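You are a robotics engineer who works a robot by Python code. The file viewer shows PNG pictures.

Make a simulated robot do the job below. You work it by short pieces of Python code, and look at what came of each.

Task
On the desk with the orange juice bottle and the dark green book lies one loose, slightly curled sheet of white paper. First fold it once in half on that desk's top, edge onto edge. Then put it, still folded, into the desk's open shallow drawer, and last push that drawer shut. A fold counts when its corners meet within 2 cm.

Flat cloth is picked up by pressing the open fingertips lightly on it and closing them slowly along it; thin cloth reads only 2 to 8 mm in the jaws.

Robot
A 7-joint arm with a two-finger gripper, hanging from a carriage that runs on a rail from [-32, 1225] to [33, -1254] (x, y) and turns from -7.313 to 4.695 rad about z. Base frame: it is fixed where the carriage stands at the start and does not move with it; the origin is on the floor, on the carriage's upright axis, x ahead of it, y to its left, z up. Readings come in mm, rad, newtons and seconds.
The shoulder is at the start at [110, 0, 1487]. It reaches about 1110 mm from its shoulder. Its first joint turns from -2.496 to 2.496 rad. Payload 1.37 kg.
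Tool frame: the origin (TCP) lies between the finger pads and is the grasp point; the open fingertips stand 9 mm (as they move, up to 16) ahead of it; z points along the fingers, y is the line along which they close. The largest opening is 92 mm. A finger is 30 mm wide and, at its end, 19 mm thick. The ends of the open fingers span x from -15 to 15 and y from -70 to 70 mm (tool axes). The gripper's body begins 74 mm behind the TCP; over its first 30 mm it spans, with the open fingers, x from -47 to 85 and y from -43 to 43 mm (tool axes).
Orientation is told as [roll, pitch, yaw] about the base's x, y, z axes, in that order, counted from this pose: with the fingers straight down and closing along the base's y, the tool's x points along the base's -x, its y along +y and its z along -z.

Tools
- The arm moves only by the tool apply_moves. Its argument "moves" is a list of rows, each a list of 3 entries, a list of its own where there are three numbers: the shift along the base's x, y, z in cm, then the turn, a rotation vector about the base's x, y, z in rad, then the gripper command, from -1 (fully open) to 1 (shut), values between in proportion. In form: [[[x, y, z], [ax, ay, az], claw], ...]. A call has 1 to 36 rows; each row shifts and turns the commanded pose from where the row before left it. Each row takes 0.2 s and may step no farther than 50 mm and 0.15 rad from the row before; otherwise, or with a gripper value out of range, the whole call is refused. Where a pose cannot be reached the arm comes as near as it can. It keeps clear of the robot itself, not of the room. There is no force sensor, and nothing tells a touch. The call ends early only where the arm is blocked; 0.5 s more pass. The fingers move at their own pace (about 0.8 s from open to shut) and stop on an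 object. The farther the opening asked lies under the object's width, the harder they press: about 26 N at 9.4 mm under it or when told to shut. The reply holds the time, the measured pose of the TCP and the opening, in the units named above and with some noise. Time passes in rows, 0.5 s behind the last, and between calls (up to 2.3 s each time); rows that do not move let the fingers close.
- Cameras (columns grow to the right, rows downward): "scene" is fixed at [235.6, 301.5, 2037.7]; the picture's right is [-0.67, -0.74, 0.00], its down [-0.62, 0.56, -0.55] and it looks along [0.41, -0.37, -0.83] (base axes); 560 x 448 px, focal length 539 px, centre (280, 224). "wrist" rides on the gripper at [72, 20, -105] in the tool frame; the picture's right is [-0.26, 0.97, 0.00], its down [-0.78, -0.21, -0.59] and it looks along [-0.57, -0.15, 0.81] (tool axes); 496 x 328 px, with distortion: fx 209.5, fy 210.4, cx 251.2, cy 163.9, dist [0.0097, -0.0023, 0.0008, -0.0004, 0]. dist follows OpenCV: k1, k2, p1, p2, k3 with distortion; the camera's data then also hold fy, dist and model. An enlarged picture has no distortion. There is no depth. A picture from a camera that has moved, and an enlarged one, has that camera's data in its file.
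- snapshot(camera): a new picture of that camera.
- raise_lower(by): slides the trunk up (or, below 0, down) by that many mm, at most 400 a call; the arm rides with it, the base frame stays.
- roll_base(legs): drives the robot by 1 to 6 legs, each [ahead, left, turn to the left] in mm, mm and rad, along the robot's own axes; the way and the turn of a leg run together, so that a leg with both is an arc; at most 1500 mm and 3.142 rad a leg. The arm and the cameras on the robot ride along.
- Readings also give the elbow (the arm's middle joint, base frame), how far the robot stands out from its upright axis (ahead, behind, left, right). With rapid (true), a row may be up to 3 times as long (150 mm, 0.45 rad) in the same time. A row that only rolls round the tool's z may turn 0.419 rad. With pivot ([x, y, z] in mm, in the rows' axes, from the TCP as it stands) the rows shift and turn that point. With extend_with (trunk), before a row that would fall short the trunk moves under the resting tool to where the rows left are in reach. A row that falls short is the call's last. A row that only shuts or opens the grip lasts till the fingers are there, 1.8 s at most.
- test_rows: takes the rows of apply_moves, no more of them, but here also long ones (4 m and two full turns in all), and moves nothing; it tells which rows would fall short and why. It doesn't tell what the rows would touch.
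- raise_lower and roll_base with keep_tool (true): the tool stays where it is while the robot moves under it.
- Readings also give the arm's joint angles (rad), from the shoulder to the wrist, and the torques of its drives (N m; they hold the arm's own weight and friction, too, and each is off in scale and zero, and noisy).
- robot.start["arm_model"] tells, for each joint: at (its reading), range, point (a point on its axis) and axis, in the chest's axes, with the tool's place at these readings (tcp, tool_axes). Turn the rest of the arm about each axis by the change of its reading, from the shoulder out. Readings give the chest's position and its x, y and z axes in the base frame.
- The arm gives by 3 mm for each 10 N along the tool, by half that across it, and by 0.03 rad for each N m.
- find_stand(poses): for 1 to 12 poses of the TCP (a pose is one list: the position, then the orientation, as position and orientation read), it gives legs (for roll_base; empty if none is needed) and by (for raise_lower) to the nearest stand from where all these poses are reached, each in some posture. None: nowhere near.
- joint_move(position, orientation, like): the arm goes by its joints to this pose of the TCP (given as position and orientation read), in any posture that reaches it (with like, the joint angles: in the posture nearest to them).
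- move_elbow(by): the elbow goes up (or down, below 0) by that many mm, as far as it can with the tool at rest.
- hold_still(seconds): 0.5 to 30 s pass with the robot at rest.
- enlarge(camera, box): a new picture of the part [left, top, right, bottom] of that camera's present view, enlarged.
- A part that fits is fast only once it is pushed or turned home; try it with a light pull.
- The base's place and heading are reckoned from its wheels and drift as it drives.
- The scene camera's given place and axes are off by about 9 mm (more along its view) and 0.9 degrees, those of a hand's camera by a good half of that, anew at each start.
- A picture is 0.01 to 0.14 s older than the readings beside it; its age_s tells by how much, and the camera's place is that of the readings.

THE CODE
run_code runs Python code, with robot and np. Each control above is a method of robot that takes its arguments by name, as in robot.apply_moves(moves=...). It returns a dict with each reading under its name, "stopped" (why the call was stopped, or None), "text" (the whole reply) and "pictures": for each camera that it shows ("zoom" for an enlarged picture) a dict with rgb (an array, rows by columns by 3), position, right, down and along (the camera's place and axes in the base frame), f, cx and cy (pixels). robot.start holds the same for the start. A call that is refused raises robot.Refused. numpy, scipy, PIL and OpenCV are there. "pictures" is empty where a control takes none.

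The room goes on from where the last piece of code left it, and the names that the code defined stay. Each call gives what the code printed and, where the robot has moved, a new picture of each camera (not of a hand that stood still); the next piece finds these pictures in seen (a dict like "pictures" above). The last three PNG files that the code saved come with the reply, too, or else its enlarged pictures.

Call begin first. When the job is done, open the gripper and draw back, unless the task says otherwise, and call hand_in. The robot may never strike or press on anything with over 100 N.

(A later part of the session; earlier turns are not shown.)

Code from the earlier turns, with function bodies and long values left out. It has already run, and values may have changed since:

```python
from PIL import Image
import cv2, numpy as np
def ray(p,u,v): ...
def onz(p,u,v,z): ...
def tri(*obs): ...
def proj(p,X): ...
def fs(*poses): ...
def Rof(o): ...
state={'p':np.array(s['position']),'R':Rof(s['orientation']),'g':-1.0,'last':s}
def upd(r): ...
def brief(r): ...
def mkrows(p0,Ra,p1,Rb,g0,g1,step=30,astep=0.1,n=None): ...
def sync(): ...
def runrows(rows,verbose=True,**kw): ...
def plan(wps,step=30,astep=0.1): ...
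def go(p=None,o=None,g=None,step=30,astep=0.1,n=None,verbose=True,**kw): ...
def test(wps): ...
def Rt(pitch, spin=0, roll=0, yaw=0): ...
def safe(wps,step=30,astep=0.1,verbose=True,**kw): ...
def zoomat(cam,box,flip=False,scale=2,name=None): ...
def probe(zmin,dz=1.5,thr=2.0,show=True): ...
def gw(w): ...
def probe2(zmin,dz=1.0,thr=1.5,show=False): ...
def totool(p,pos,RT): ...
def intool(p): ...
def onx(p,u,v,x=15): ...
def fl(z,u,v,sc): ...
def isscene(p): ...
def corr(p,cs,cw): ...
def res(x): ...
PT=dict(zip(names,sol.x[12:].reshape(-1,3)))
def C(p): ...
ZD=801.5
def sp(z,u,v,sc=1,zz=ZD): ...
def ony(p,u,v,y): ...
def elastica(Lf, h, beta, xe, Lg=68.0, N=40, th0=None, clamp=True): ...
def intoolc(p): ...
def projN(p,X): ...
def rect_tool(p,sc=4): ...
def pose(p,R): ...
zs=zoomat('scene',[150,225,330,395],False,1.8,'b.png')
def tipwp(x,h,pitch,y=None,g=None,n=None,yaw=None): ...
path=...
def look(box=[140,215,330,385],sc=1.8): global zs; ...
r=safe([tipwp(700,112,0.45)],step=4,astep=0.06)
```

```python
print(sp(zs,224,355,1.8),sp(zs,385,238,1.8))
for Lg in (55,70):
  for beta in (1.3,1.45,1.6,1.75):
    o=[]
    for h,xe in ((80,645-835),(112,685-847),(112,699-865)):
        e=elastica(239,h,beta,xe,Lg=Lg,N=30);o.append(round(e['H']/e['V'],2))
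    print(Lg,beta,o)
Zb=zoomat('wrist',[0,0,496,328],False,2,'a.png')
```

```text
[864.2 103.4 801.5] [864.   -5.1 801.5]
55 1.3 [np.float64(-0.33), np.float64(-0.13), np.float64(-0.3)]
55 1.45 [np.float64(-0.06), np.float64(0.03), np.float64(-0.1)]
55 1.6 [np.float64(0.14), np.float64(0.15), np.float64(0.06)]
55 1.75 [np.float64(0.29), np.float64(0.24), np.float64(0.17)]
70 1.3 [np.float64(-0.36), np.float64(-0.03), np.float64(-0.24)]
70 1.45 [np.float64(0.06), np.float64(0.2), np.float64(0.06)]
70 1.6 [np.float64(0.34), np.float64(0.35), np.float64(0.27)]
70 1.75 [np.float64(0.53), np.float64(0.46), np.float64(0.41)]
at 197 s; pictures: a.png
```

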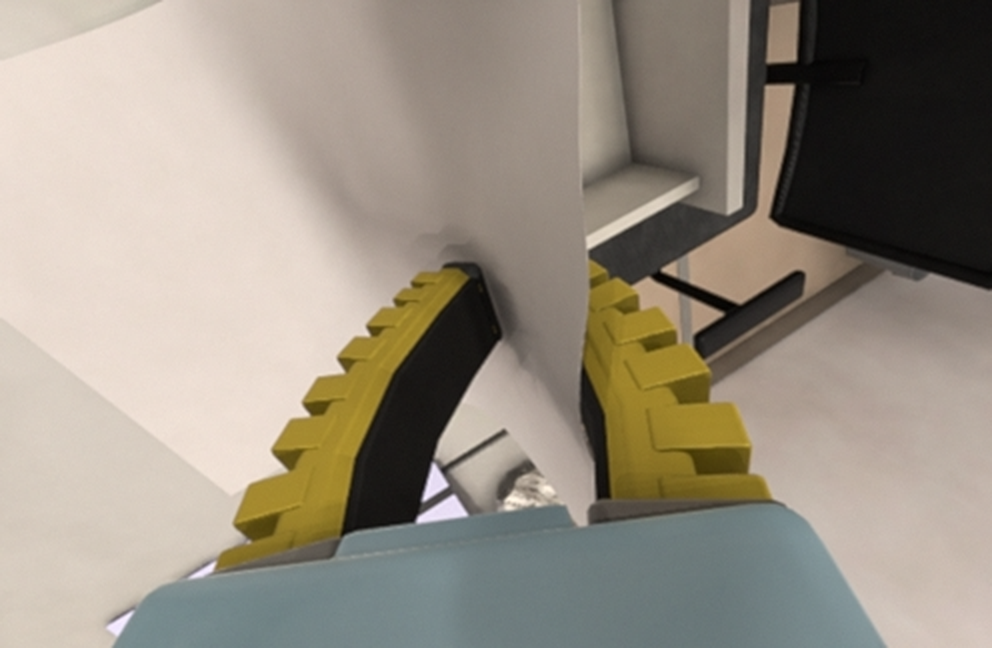

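```python
def findcorner(z,guess,rad=14):
    # refine paper's far-left corner by fitting both edges (paper is a bit pinker than the desk)
    return guess
def flz():
    return robot.enlarge(camera='scene',box=[150,262,243,336])['pictures']['zoom']
frames=[flz()];xs_=[state['last']['position'][0]]
for x in (695,690,685,680,670):
    r=safe([tipwp(x,112,0.45)],step=2.5,verbose=False);frames.append(flz());xs_.append(r['position'][0])
print(xs_)
crop=[np.clip((f['rgb'][60:330,100:330].astype(float)-110)*3,0,255).astype(np.uint8) for f in frames]
Image.fromarray(np.vstack([np.hstack(crop[:3]),np.hstack(crop[3:])])).resize((1380,1080),Image.LANCZOS).save('a.png')
```

```text
[701.1, 699.3, 691.3, 687.8, 682.0, 672.4]
at 203 s; pictures: scene, wrist, a.png
```

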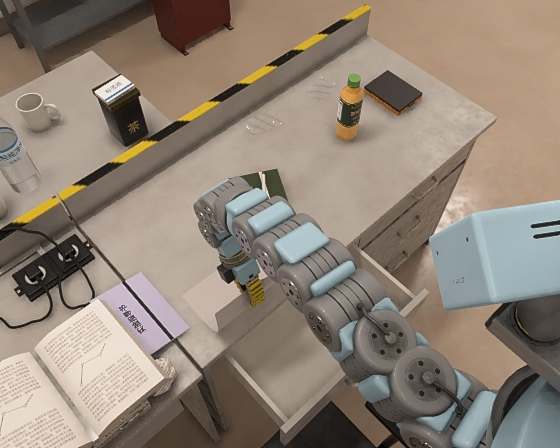

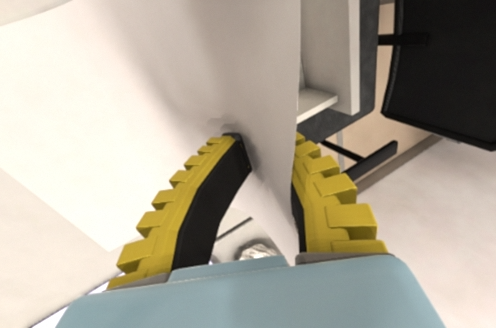

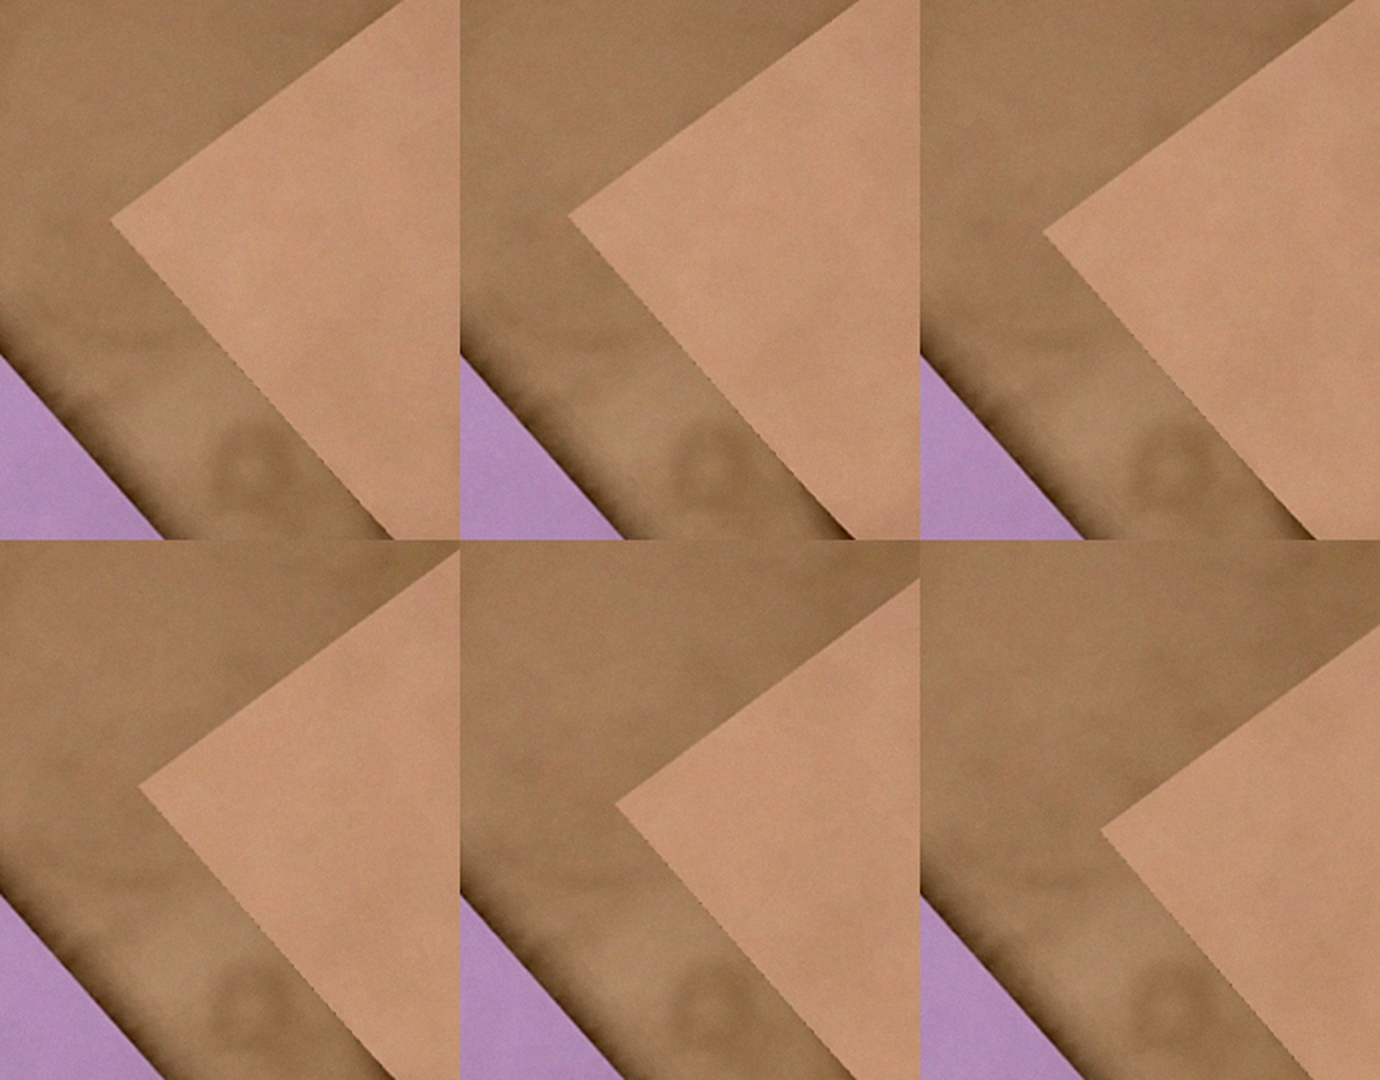

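```python
def corner_xy(z,show=False):
    # far-left corner by line fits on the paper mask
    im=cv2.GaussianBlur(z['rgb'].astype(np.float32),(0,0),1.2)
    return im
fr=[frames[-1],flz()]
robot.hold_still(seconds=2);fr.append(flz())
r=runrows([[[2.5,0,0],[0,0,0],state['g']]]);fr.append(flz())
robot.hold_still(seconds=0.5);fr.append(flz())
robot.hold_still(seconds=2);fr.append(flz())
crop=[np.clip((f['rgb'][60:330,100:330].astype(float)-110)*3,0,255).astype(np.uint8) for f in fr]
Image.fromarray(np.vstack([np.hstack(crop[:3]),np.hstack(crop[3:])])).resize((1380,1080),Image.LANCZOS).save('a.png')
```

```text
t 205.4 pos [698.7, -0.7, 918.4] ori [0.453, 0.001, 1.546] w 4.1 stop None
   q [-0.098, 0.55, 0.073, -0.084, -0.021, -0.588, -1.59] tau [0.67, 16.88, 0.06, 4.49, -0.02, -0.53, 0.0] elbow [613.3, 5.5, 1260.8] trunk [-271.0, 310.0]
at 208 s; pictures: scene, wrist, a.png
```

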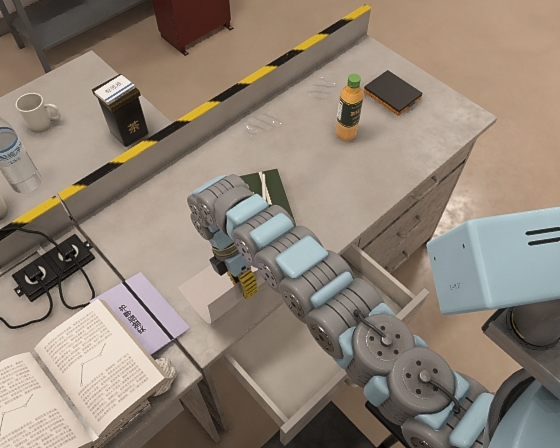

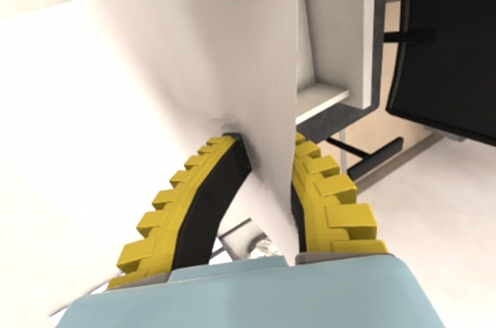

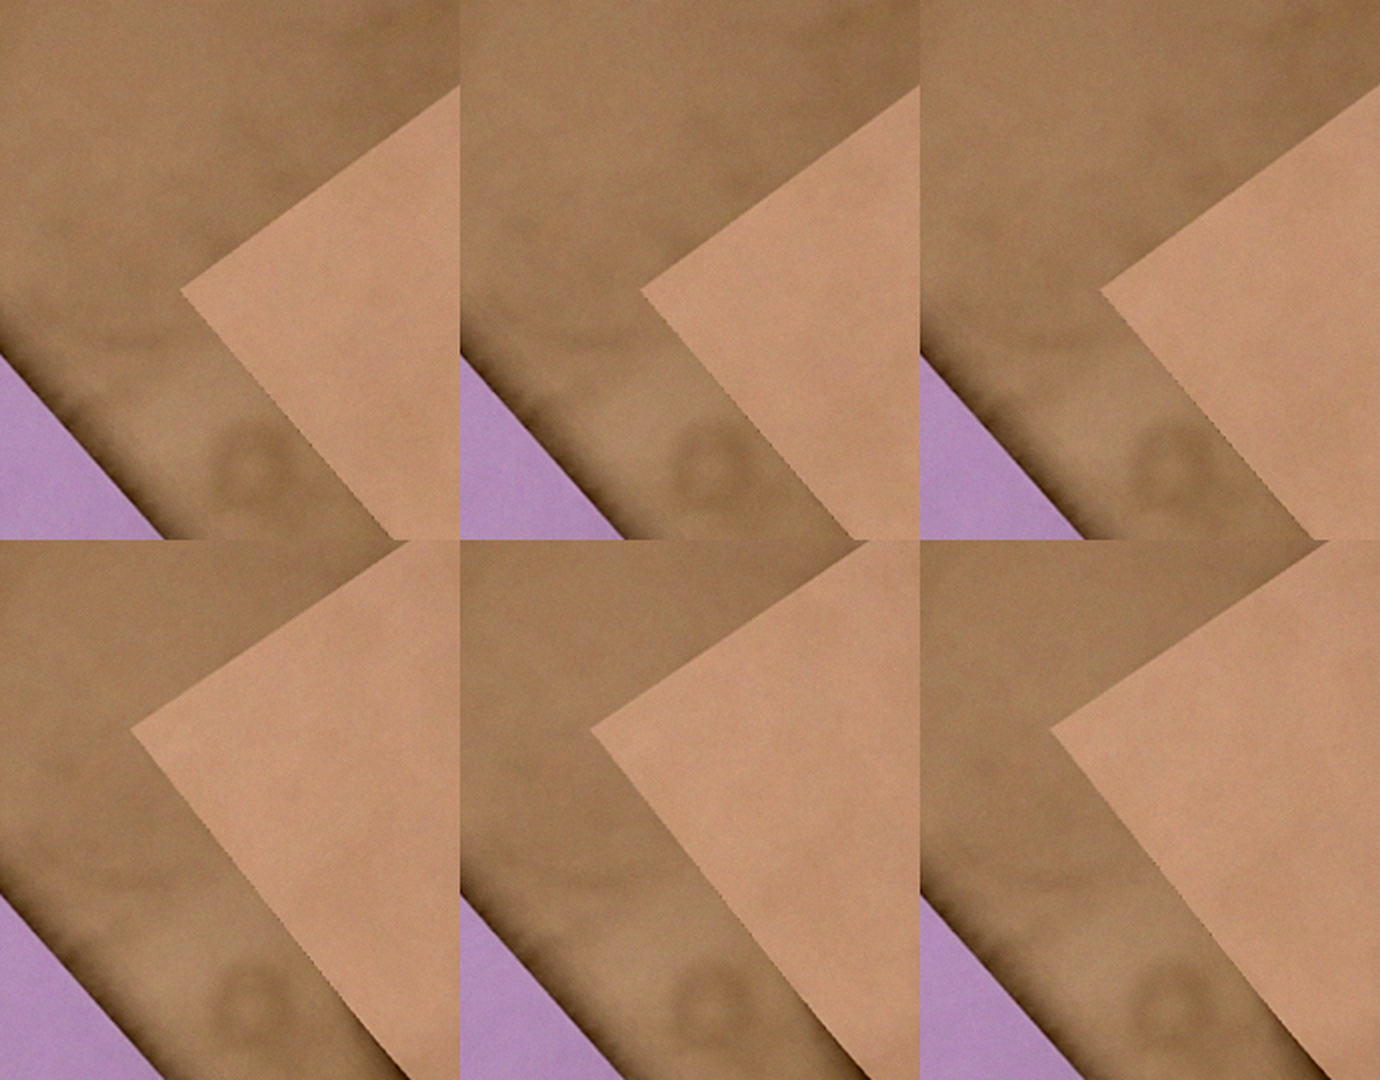

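```python
BY=-0.464
U=np.array([np.cos(BY),np.sin(BY)]);Vv=np.array([-np.sin(BY),np.cos(BY)])
Gb=PT['Gb'][:2];PC=Gb-42*Vv
def uv(P): return np.array([(P[:2]-PC)@U,(P[:2]-PC)@Vv])
def wp(u,h,pitch,v=0,g=None,n=None,dyaw=0):
    q=PC+u*U+v*Vv
    return tipwp(q[0],h,pitch,y=q[1],g=g,n=n,yaw=BY+dyaw)
print(PC,wp(-205,100,0.3)[0])
w1=[tipwp(650,100,0.35),tipwp(640,100,0.3,y=-10,yaw=-0.2)]
r=safe(w1,step=8,astep=0.04)
look([150,200,340,370])
```

```text
[ 846.1 -159.4] [664.1 -68.3 906.3]
t 210.7 pos [641.8, -8.1, 906.6] ori [0.303, 0.001, 1.371] w 4.1 stop None
   q [-0.709, 0.66, 0.592, -0.187, -0.445, -0.445, -1.578] tau [1.39, 9.98, -4.33, 3.43, -0.13, -0.18, 0.03] elbow [548.1, 12.7, 1299.4] trunk [-271.0, 310.0]
at 211 s; pictures: scene, wrist, b.png
```

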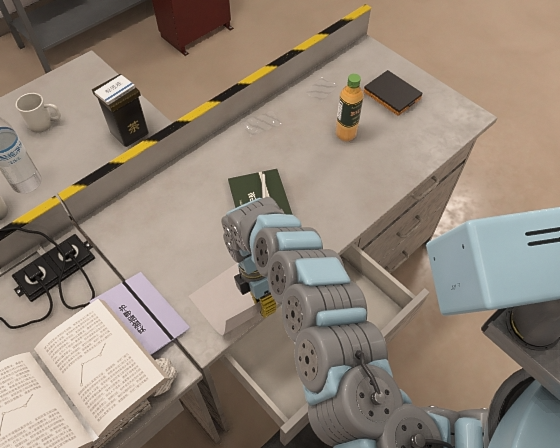

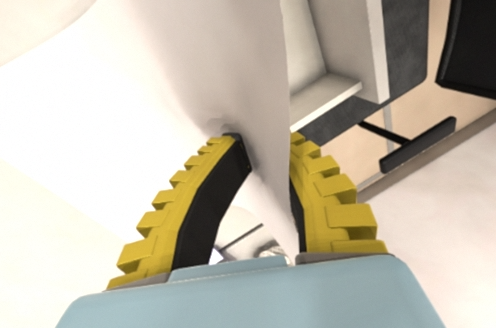

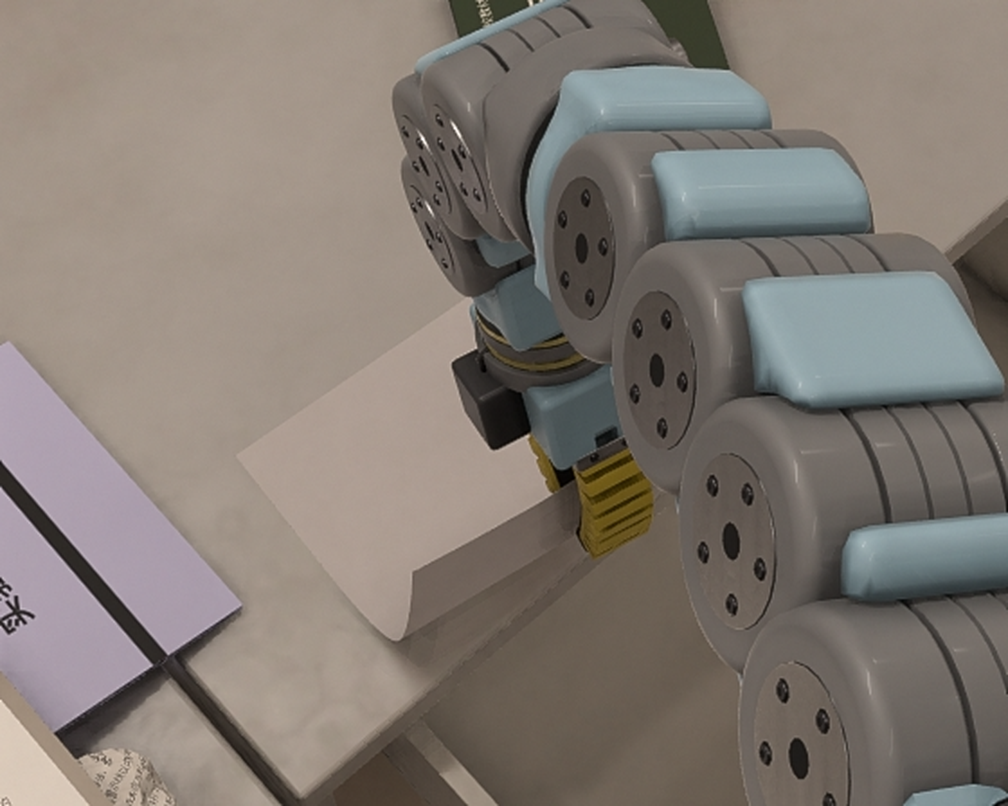

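```python
a,b=sp(zs,235,457,1.8),sp(zs,465,300,1.8);print(a,b,np.arctan2(-(a-b)[0],(a-b)[1]))
r=upd(robot.roll_base(legs=[[3.4,-130,0]],keep_tool=True));print(r['text']);sync()
look([150,200,340,370])
```

```text
[828.6  90.6 801.5] [821.9 -61.7 801.5] -0.043767830344369485
time: 214.2
position: [642.2, -8.6, 906.4]
orientation: [0.303, 0.002, 1.374]
width: 4.1
joint angles: [-0.878, 0.653, 0.56, -0.19, -0.349, -0.442, -1.388]
joint torques: [0.15, 11.08, -4.4, 3.82, 0.09, -0.21, 0.03]
elbow: [545.1, -26.4, 1302.3]
trunk travel left (down, up): [-270.0, 311.0]
robot x, y, heading: [3.5, -126.3, 0.005]
stands out: [751.0, 140.0, 229.0, 120.0]
chest position: [3.1, -129.8, 1352.6]
chest axes: [[1.0, 0.0001, 0.0], [-0.0001, 1.0, 0.0], [0.0, 0.0, 1.0]]
at 214 s; pictures: scene, wrist, b.png
```

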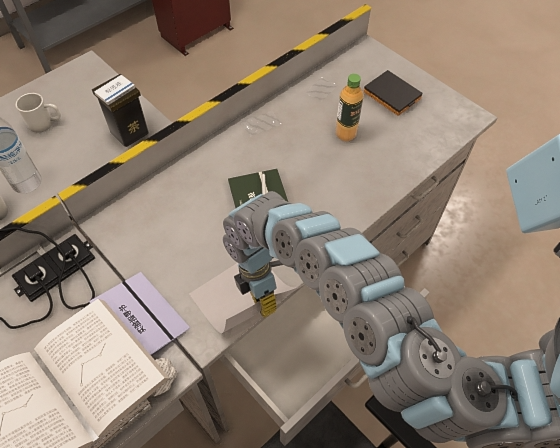

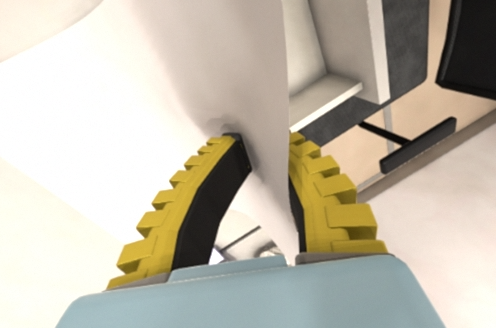

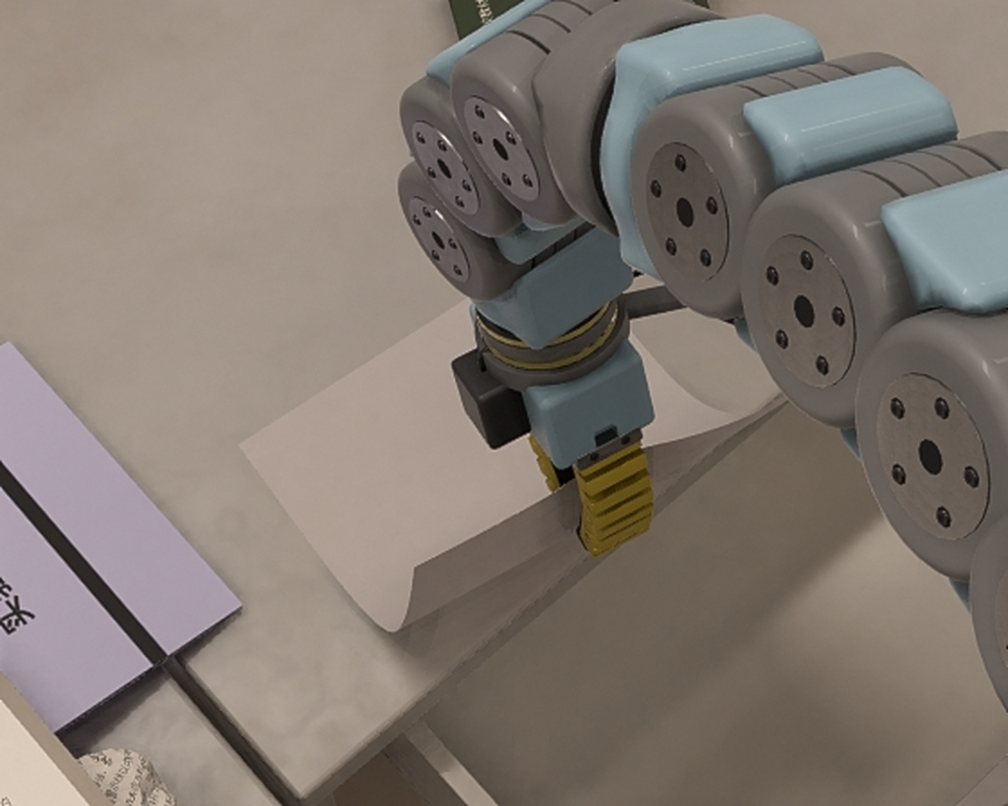

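```python
p0=np.array([640,-10.]);p1=PC-218*U
ws=[]
for i in range(1,7):
    f=i/6;yw=-0.2+(BY+0.2)*f;q=p0+(p1-p0)*f;dv=np.array([np.cos(yw),np.sin(yw)])*(7 if i%2 else -7)
    ws.append(tipwp(q[0]+dv[0],100,0.3,y=q[1]+dv[1],yaw=yw,n=3))
ws+=[wp(-208,100,0.3,n=2),wp(-222,100,0.3,n=2),wp(-210,100,0.3,n=2)]
r=safe(ws)
look([165,190,355,360])
```

```text
t 219.5 pos [658.4, -66.6, 906.2] ori [0.299, 0.0, 1.104] w 4.1 stop None
   q [-0.81, 0.639, 0.585, -0.164, -0.271, -0.457, -1.297] tau [1.54, 10.56, -3.56, 4.28, 0.24, -0.25, -0.03] elbow [550.9, -73.7, 1293.8] trunk [-270.0, 311.0]
at 219 s; pictures: scene, wrist, b.png
```

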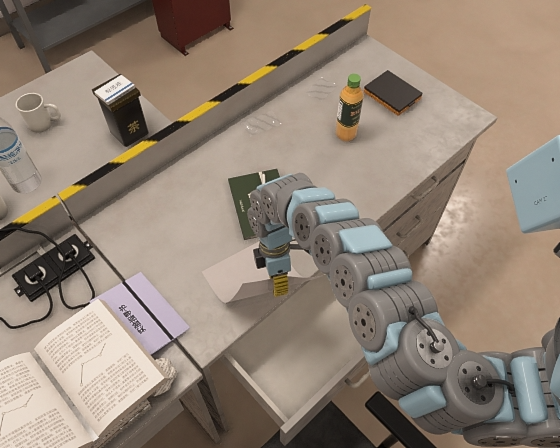

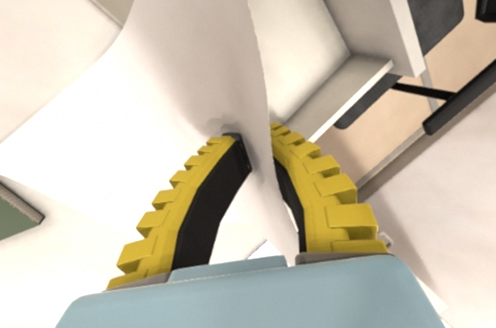

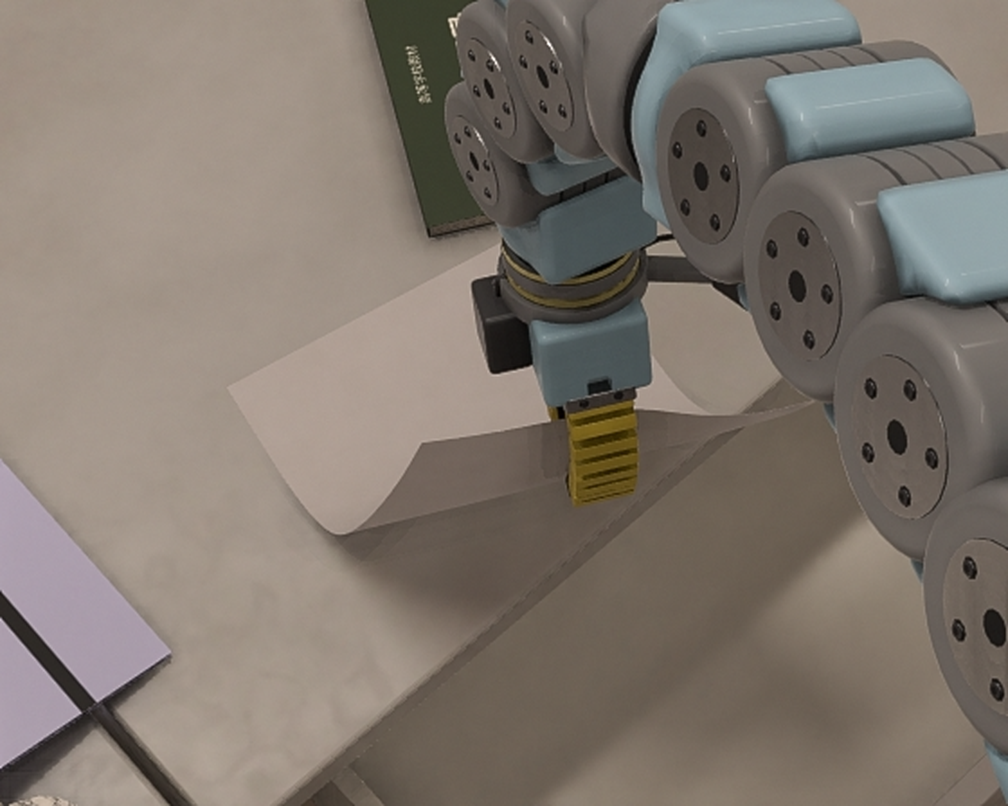

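```python
a,b=sp(zs,227,387,1.8),sp(zs,495,247,1.8);yw=np.arctan2(-(a-b)[0],(a-b)[1]);print(a,b,yw)
e=(b-a)[:2]/np.linalg.norm((b-a)[:2]);fc=a[:2]+105*e;print('far centre',fc,uv(fc))
tp=np.array([658.4,-66.6]);dirv=np.array([np.cos(-0.25),np.sin(-0.25)])
def bw(back,h,pitch,yaw,g=None):
    q=tp-back*dirv;return tipwp(q[0],h,pitch,y=q[1],yaw=yaw,g=g)
back=[bw(20,75,0.25,-0.35),bw(32,62,0,-0.3),bw(40,52,-0.3,-0.25),bw(47,40,-0.6,-0.25),bw(52,25,-0.9,-0.25)]
print(test(back))
```

```text
[863.2  22.7 801.5] [ 834.7 -145.7  801.5] -0.16765912574628358
far centre [845.7 -80.8] [-35.6  70.1]
would fall short: row 2, 3, 4, 5 (row 2: joint 2, 3 at its end (1 is at the shoulder); short by 19.0 mm and 0.262 rad; another posture of the arm reaches the last pose; with extend_with the robot looks for a place from which the rows are in reach)
at 219 s; pictures: scene, wrist
```

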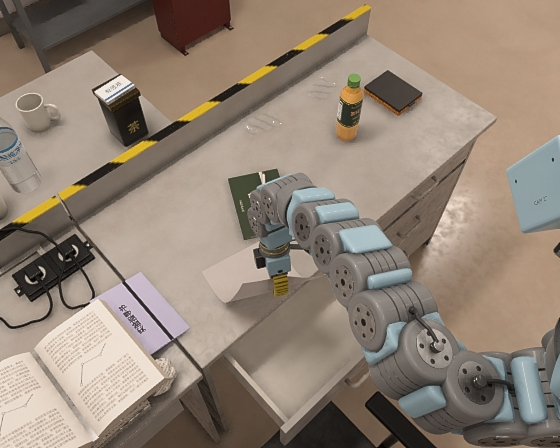

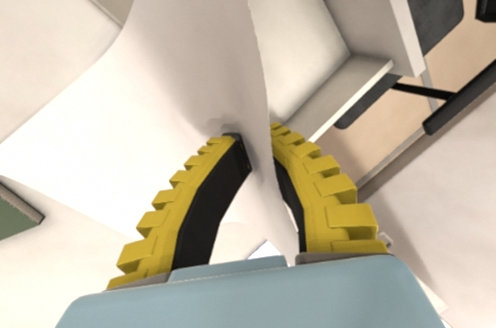

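```python
try:
    r=upd(robot.move_elbow(by=-120));print(r['text']);sync()
except Exception as ex: print(ex)
print(test(back))
```

```text
time: 220.6
position: [659.6, -66.1, 906.9]
orientation: [0.296, -0.001, 1.105]
width: 4.1
joint angles: [-0.948, 0.581, 0.63, -0.091, -0.113, -0.52, -1.37]
joint torques: [1.25, 9.07, -2.16, 4.03, 0.19, -0.32, 0.06]
elbow: [533.7, -52.2, 1262.6]
out of reach, approached as far as the arm can: row 1
trunk travel left (down, up): [-270.0, 311.0]
robot x, y, heading: [3.5, -126.3, 0.005]
stands out: [771.0, 140.0, 231.0, 120.0]
chest position: [3.3, -129.4, 1350.5]
chest axes: [[1.0, 0.0001, 0.0002], [-0.0001, 1.0, 0.0001], [-0.0002, -0.0001, 1.0]]
would fall short: row 2, 3, 4, 5 (row 2: joint 2, 3 at its end (1 is at the shoulder); short by 19.0 mm and 0.244 rad; another posture of the arm reaches the last pose; with extend_with the robot looks for a place from which the rows are in reach)
at 221 s; pictures: scene, wrist
```

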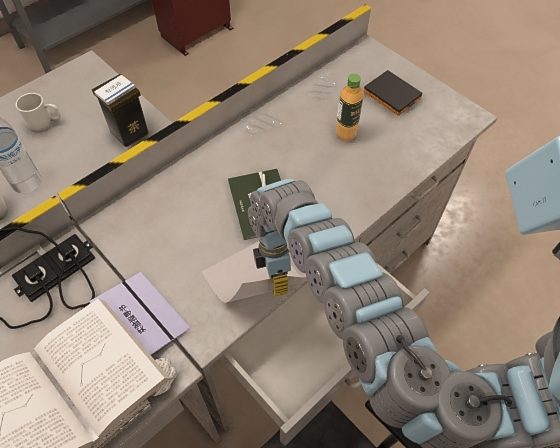

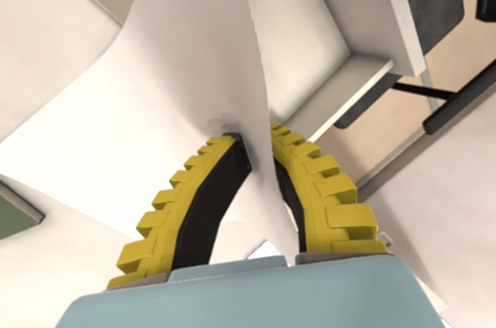

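```python
r=upd(robot.raise_lower(by=100,keep_tool=True));brief(r);sync()
r=upd(robot.move_elbow(by=-120));brief(r);sync()
print(test(back))
```

```text
t 222.8 pos [659.0, -65.7, 908.9] ori [0.299, 0.0, 1.104] w 4.1 stop None
   q [-0.749, 0.503, 0.48, -0.115, 0.126, -0.456, -1.363] tau [0.43, 11.3, 0.82, 3.94, 0.04, -0.32, -0.04] elbow [554.0, -61.4, 1298.5] trunk [-370.0, 211.0]
t 225.5 pos [659.1, -66.0, 909.2] ori [0.296, 0.004, 1.104] w 4.1 stop None
   q [-0.62, 0.264, 0.433, 0.206, 0.742, -0.679, -0.986] tau [0.95, 11.75, 6.14, 5.44, 0.32, -0.29, 0.05] elbow [500.6, -125.5, 1174.6] trunk [-370.0, 211.0]
every row is in reach
at 226 s; pictures: scene, wrist
```

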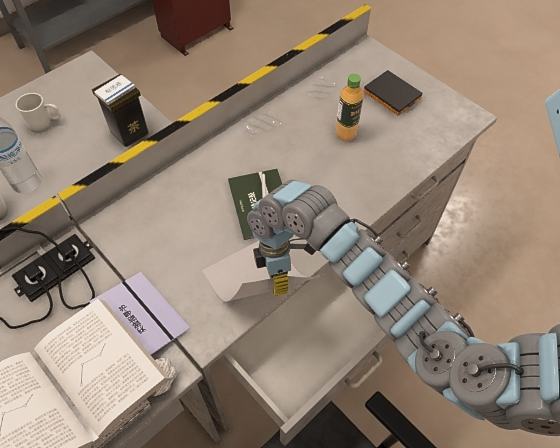

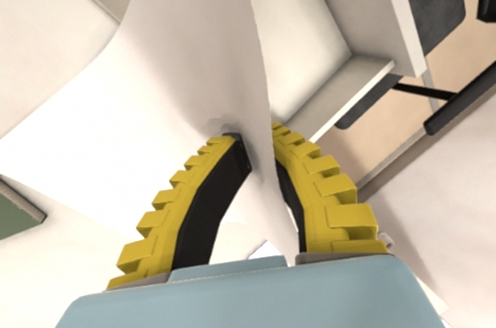

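```python
r=safe(back+[bw(52,12,-1.15,-0.25)],step=8,astep=0.06)
look([165,200,355,370])
```

```text
t 232.4 pos [603.9, -52.1, 814.2] ori [-1.147, -0.002, 1.323] w 4.1 stop None
   q [-1.192, -0.112, 0.368, 0.398, -0.464, -0.447, 0.253] tau [0.56, 3.33, 7.26, 4.33, -2.45, -0.21, -0.01] elbow [269.3, -175.5, 1004.3] trunk [-370.0, 211.0]
at 233 s; pictures: scene, wrist, b.png
```

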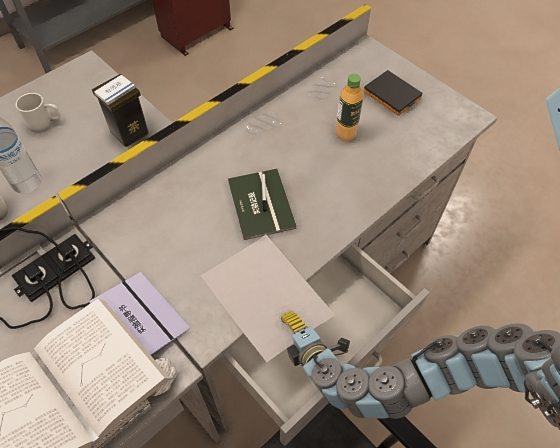

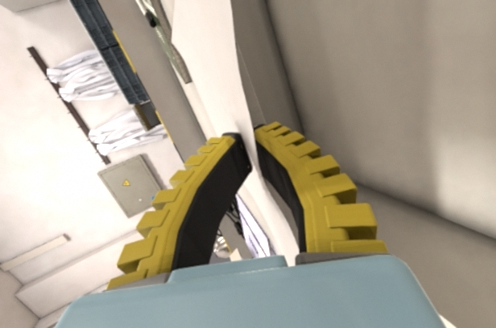

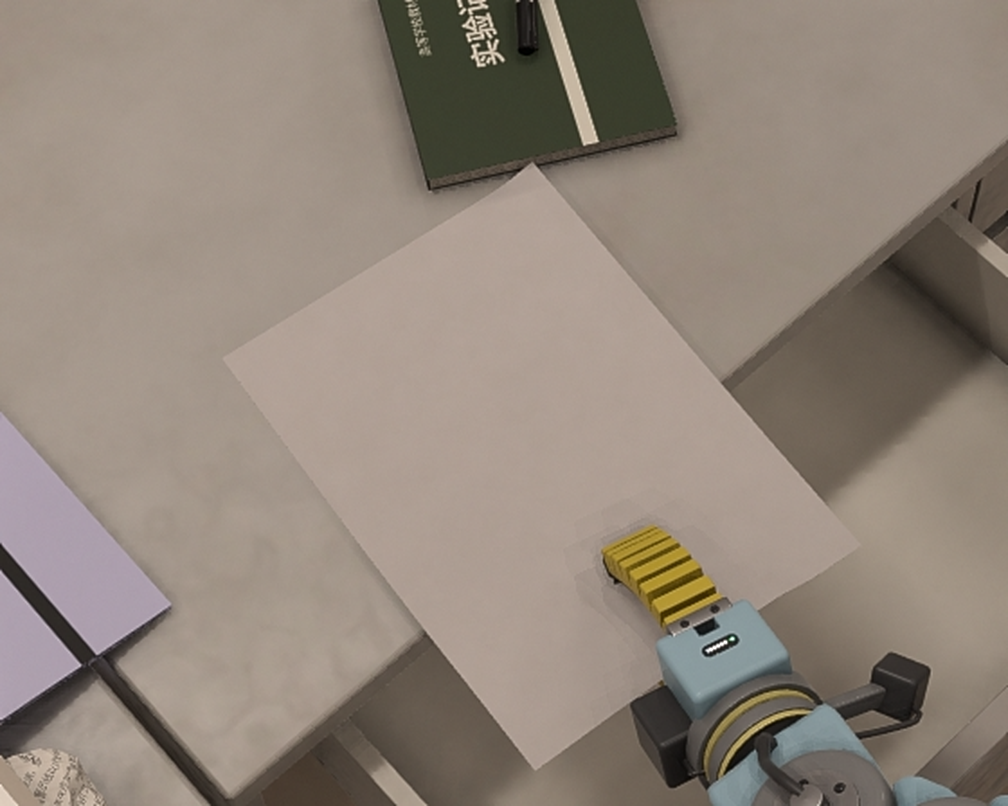

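```python
r=safe([(None,None,-1,6),([565,-42,808],None),([530,-35,812],Rt(-1.1,np.pi/2,yaw=-0.2)),([520,-35,870],Rt(-0.9,np.pi/2,yaw=-0.1))],step=12)
look([165,200,355,370])
```

```text
t 238.2 pos [519.0, -34.9, 867.4] ori [-0.896, 0.002, 1.473] w 91.4 stop None
   q [-0.749, -0.155, 0.492, 0.574, -0.052, -0.487, -0.084] tau [0.54, 4.87, 3.42, 4.36, -2.21, 0.04, 0.02] elbow [235.2, -223.1, 1057.8] trunk [-370.0, 211.0]
at 238 s; pictures: scene, wrist, b.png
```

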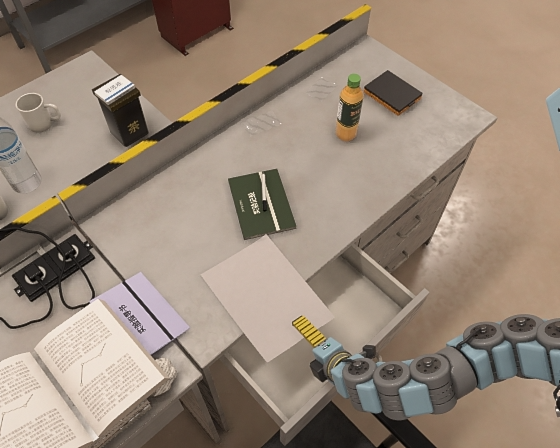

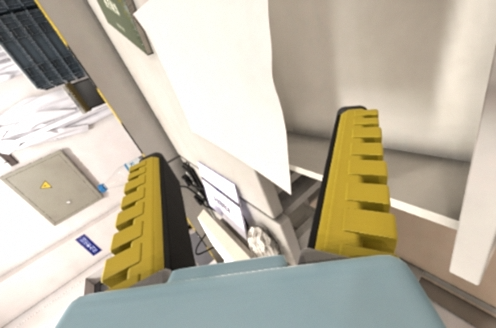

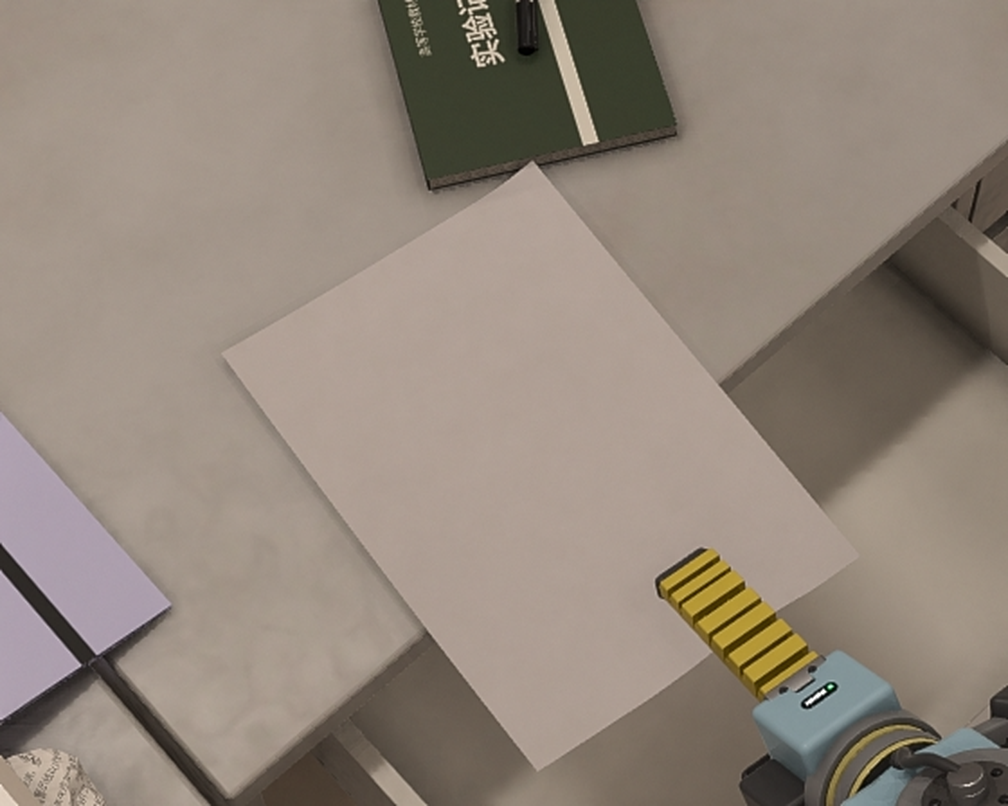

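```python
Wc=C(seen['wrist'])
FL_,e1=tri((C(zs),221/1.8,354/1.8),(Wc,198,132));FR_,e2=tri((C(zs),532/1.8,161/1.8),(Wc,135,13));NL_,e3=tri((C(zs),538/1.8,771/1.8),(Wc,291,193))
print(FL_,e1,FR_,e2,NL_,e3,sp(zs,858,555,1.8,795))
FLp,FRp=sp(zs,221,354,1.8,805),sp(zs,532,161,1.8,810)
e=(FLp-FRp)[:2];e/=np.linalg.norm(e);ax=np.array([e[1],-e[0]]);pyaw=np.arctan2(ax[1],ax[0]);fc=(FLp+FRp)[:2]/2
print(pyaw,fc)
pp=fc-ax*100
r=safe([([640,-60,890],Rt(-0.5,np.pi/4,yaw=pyaw)),([pp[0],pp[1],880],Rt(-0.3,0,yaw=pyaw))],astep=0.12)
r=upd(robot.raise_lower(by=-190,keep_tool=True));brief(r);sync()
r=safe([([pp[0],pp[1],822],Rt(-0.2,0,yaw=pyaw))])
```

```text
[857.1  35.4 796.5] [6.4, 6.4] [ 839.1 -176.8  804.1] [0.4, 0.4] [561.5  55.8 815.5] [1.4, 1.4] [ 545.3 -150.8  795. ]
-0.09737760305810872 [846.3 -71.8]
t 241.7 pos [746.0, -63.0, 878.5] ori [0.001, -0.302, -0.098] w 91.4 stop None
   q [-0.278, 0.188, 0.126, 0.342, 0.134, -0.55, 0.3] tau [0.49, 14.66, 2.5, 5.79, -0.25, 0.37, -0.04] elbow [448.8, -98.6, 1093.0] trunk [-370.0, 211.0]
t 248.3 pos [746.3, -62.6, 878.3] ori [0.001, -0.303, -0.096] w 91.4 stop None
   q [-0.45, 0.236, 0.414, 0.41, 0.677, -0.688, 0.497] tau [0.45, 12.91, 4.44, 4.24, -0.5, 0.29, -0.03] elbow [488.8, -144.0, 1030.3] trunk [-180.0, 401.0]
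t 249.9 pos [747.0, -60.9, 821.0] ori [-0.001, -0.199, -0.095] w 91.4 stop None
   q [-0.606, 0.234, 0.464, 0.326, 0.693, -0.637, 0.415] tau [1.21, 11.97, 6.68, 3.07, -0.18, 0.23, 0.01] elbow [484.8, -126.6, 1017.0] trunk [-180.0, 401.0]
at 250 s; pictures: scene, wrist
```

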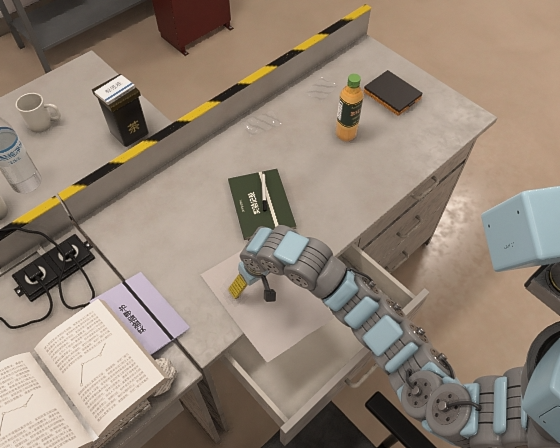

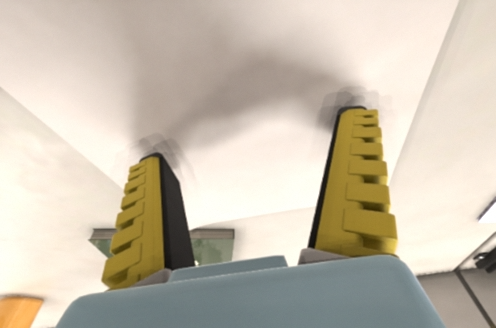

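```python
L=probe2(808);print(L[-3:])
z0=state['p'][2]-1.2
q1=pp-ax*10;q2=PC-114*U
r=safe([([pp[0],pp[1],z0],None),([q1[0],q1[1],z0],None),([q2[0],q2[1],z0],Rt(-0.2,0,yaw=BY))],step=6,astep=0.04)
look([180,190,370,360])
```

```text
[[813.  813.2  12.9   4.8   6.6]
 [812.  812.3  11.6   3.5   5.8]
 [811.  813.3  10.3   1.9   5.1]]
t 258.2 pos [744.5, -106.3, 812.9] ori [-0.001, -0.202, -0.46] w 92.0 stop None
   q [-0.59, 0.225, 0.473, 0.314, 0.644, -0.632, 0.71] tau [2.1, 4.52, 5.82, -3.14, -0.54, -1.26, 0.0] elbow [482.8, -139.1, 1021.4] trunk [-187.0, 394.0]
at 258 s; pictures: scene, wrist, b.png
```

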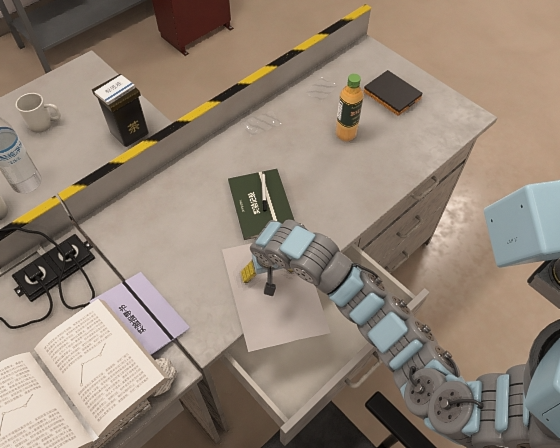

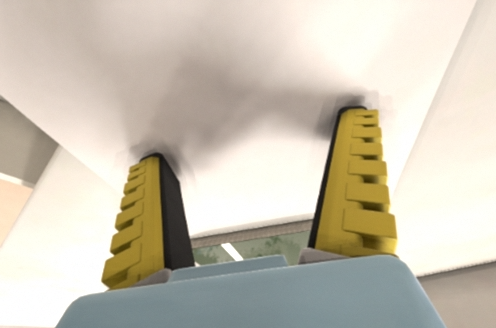

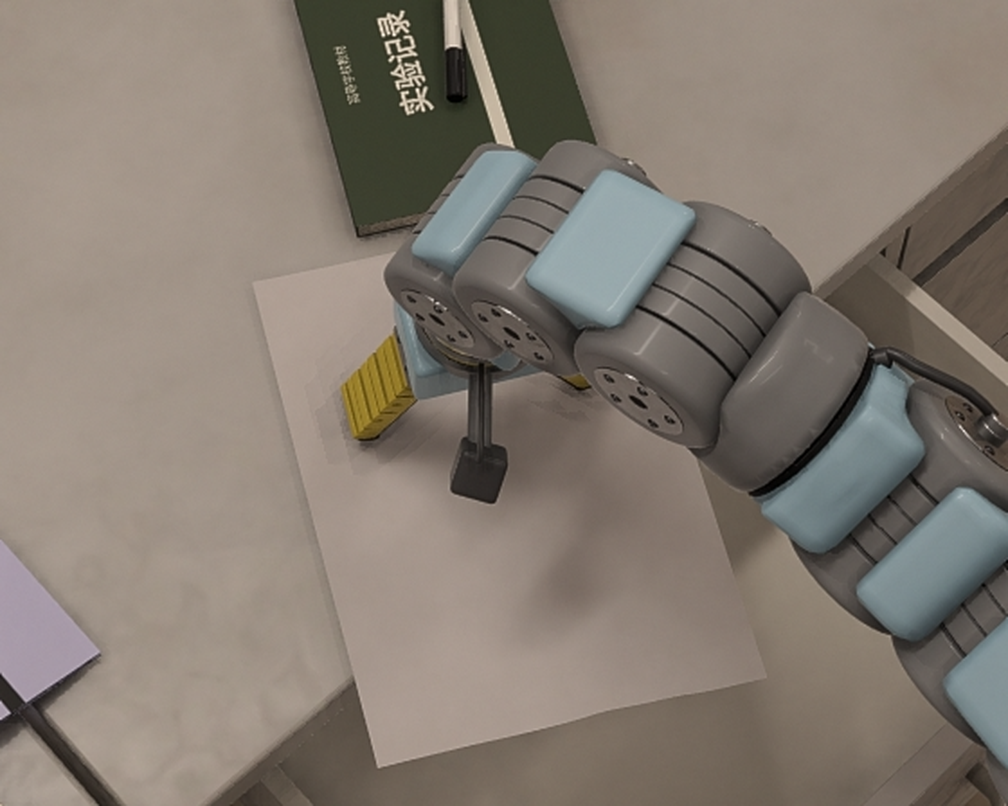

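```python
q2=PC-104*U
r=safe([([q2[0],q2[1],z0+1.5],None)],step=4,verbose=False)
r=safe([([q2[0],q2[1],835],None)],step=8,verbose=False)
r=safe([([700,-90,880],Rt(-0.5,0,yaw=BY))],verbose=False)
Zd=zoomat('wrist',[150,40,350,180],True,2,'a.png')
r=upd(robot.raise_lower(by=190,keep_tool=True));sync()
r=upd(robot.roll_base(legs=[[-3.4,130,0]],keep_tool=True));sync()
q=PC-340*U
r=safe([([620,-50,890],Rt(-0.7,np.pi/4,yaw=BY)),([q[0],q[1],880],Rt(-1.0,np.pi/2,yaw=BY))],astep=0.12)
look([180,190,370,360])
```

```text
t 271.3 pos [543.1, -6.4, 881.5] ori [-1.008, -0.004, 1.11] w 91.4 stop None
   q [-0.871, -0.159, 0.515, 0.52, -0.096, -0.546, 0.262] tau [0.81, 4.02, 5.11, 3.45, -2.33, -0.04, -0.03] elbow [252.2, -107.4, 1086.1] trunk [-397.0, 184.0]
at 271 s; pictures: scene, wrist, a.png, b.png
```

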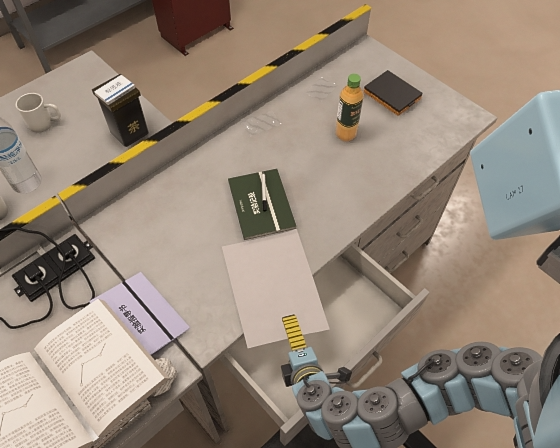

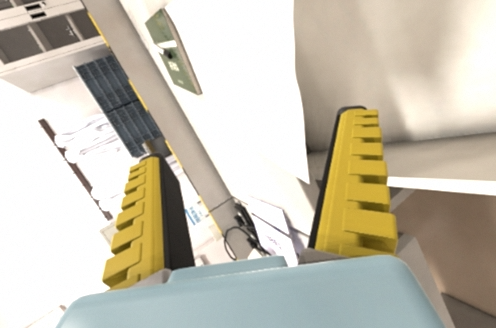

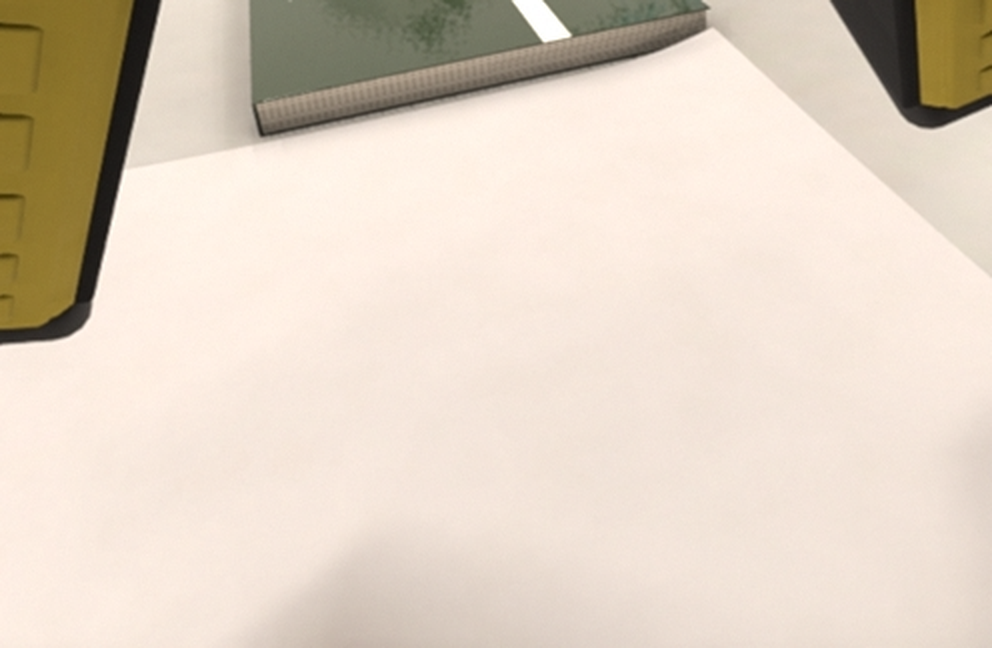

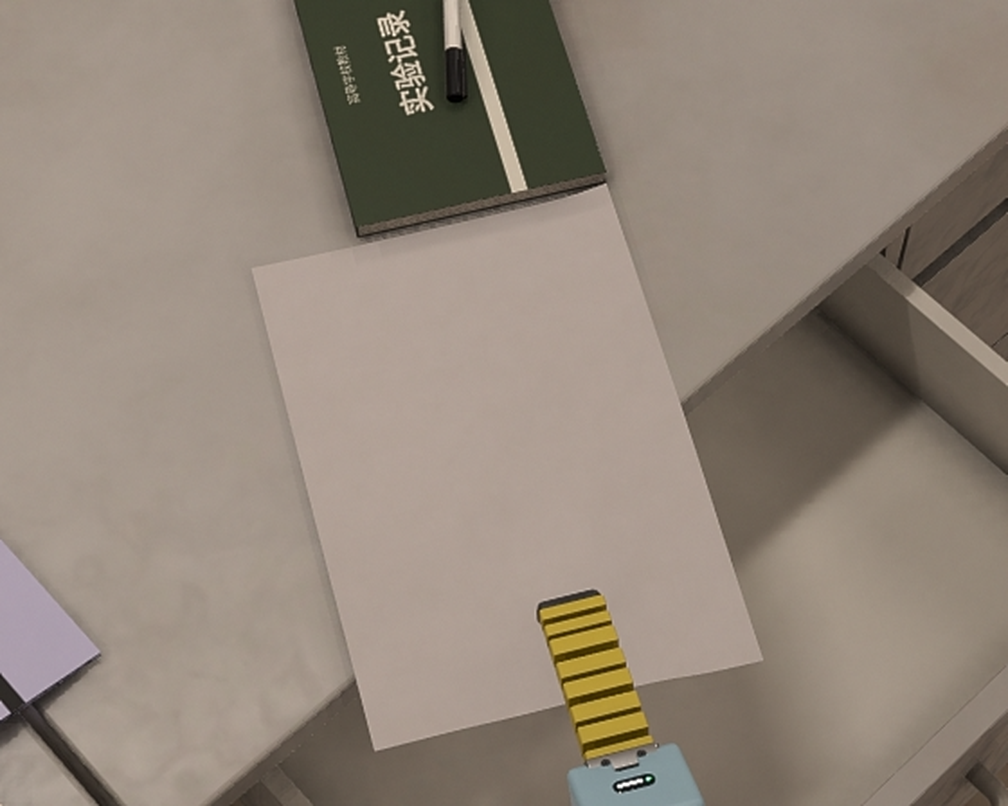

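```python
Wc=C(seen['wrist'])
NL_,e3=tri((C(zs),374/1.8,751/1.8),(Wc,308,183));print(NL_,e3,uv(NL_))
for nm,a,zz in (('FL',(251,268),803),('FR',(607,185),808),('NL',(374,751),812),('NR',(763,660),797),('Gb',(358,238),ZD),('G2',(606,181),ZD),('edgeR',(682,404),803),('pen',(457,100),820)):
    P=sp(zs,*a,1.8,zz);print(nm,P,uv(P))
```

```text
[622.2  65.5 808. ] [0.4, 0.4] [-300.9  100.9]
FL [887.9 -62.9 803. ] [ -5.9 105. ]
FR [ 793.9 -249.   808. ] [  -6.6 -103.5]
NL [620.7  66.7 812. ] [-302.8  101.3]
NR [ 530.2 -118.4  797. ] [-300.9 -104.7]
Gb [ 864.1 -121.3  801.5] [-1.  42.1]
G2 [ 799.3 -253.4  801.5] [   0.2 -105. ]
edgeR [ 664.2 -186.5  803. ] [-150.6 -105.7]
pen [ 889.4 -217.6  820. ] [ 64.7 -32.7]
at 271 s; pictures: none, as the robot has not moved
```

```python
V0=-1.5
r=safe([wp(-335,10,-1.1,V0),wp(-285,3,-1.25,V0),wp(-246,3,-1.25,V0)],step=14)
if r:
    r=safe([wp(-245,4,-1.25,V0,gw(50),4),wp(-244,6,-1.25,V0,gw(14),5),(None,None,None,2)],verbose=False)
    r=runrows([[[0,0,0],[0,0,0],gw(8)]]*2,False)
    r=runrows([[[0,0,0],[0,0,0],gw(3.5)]]*2)
look([180,190,370,360])
```

```text
t 274.1 pos [621.4, -46.5, 804.9] ori [-1.249, 0.001, 1.106] w 91.4 stop None
   q [-1.292, -0.11, 0.358, 0.298, -0.51, -0.435, 0.555] tau [1.17, 1.88, 8.81, 1.94, -2.05, -0.48, -0.02] elbow [274.8, -66.6, 1018.8] trunk [-397.0, 184.0]
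t 279.1 pos [623.4, -48.7, 809.4] ori [-1.249, -0.001, 1.106] w 4.0 stop None
   q [-1.279, -0.112, 0.365, 0.304, -0.497, -0.435, 0.545] tau [0.6, 2.44, 8.84, 2.06, -2.17, -0.46, 0.02] elbow [274.8, -69.3, 1020.8] trunk [-397.0, 184.0]
at 279 s; pictures: scene, wrist, b.png
```

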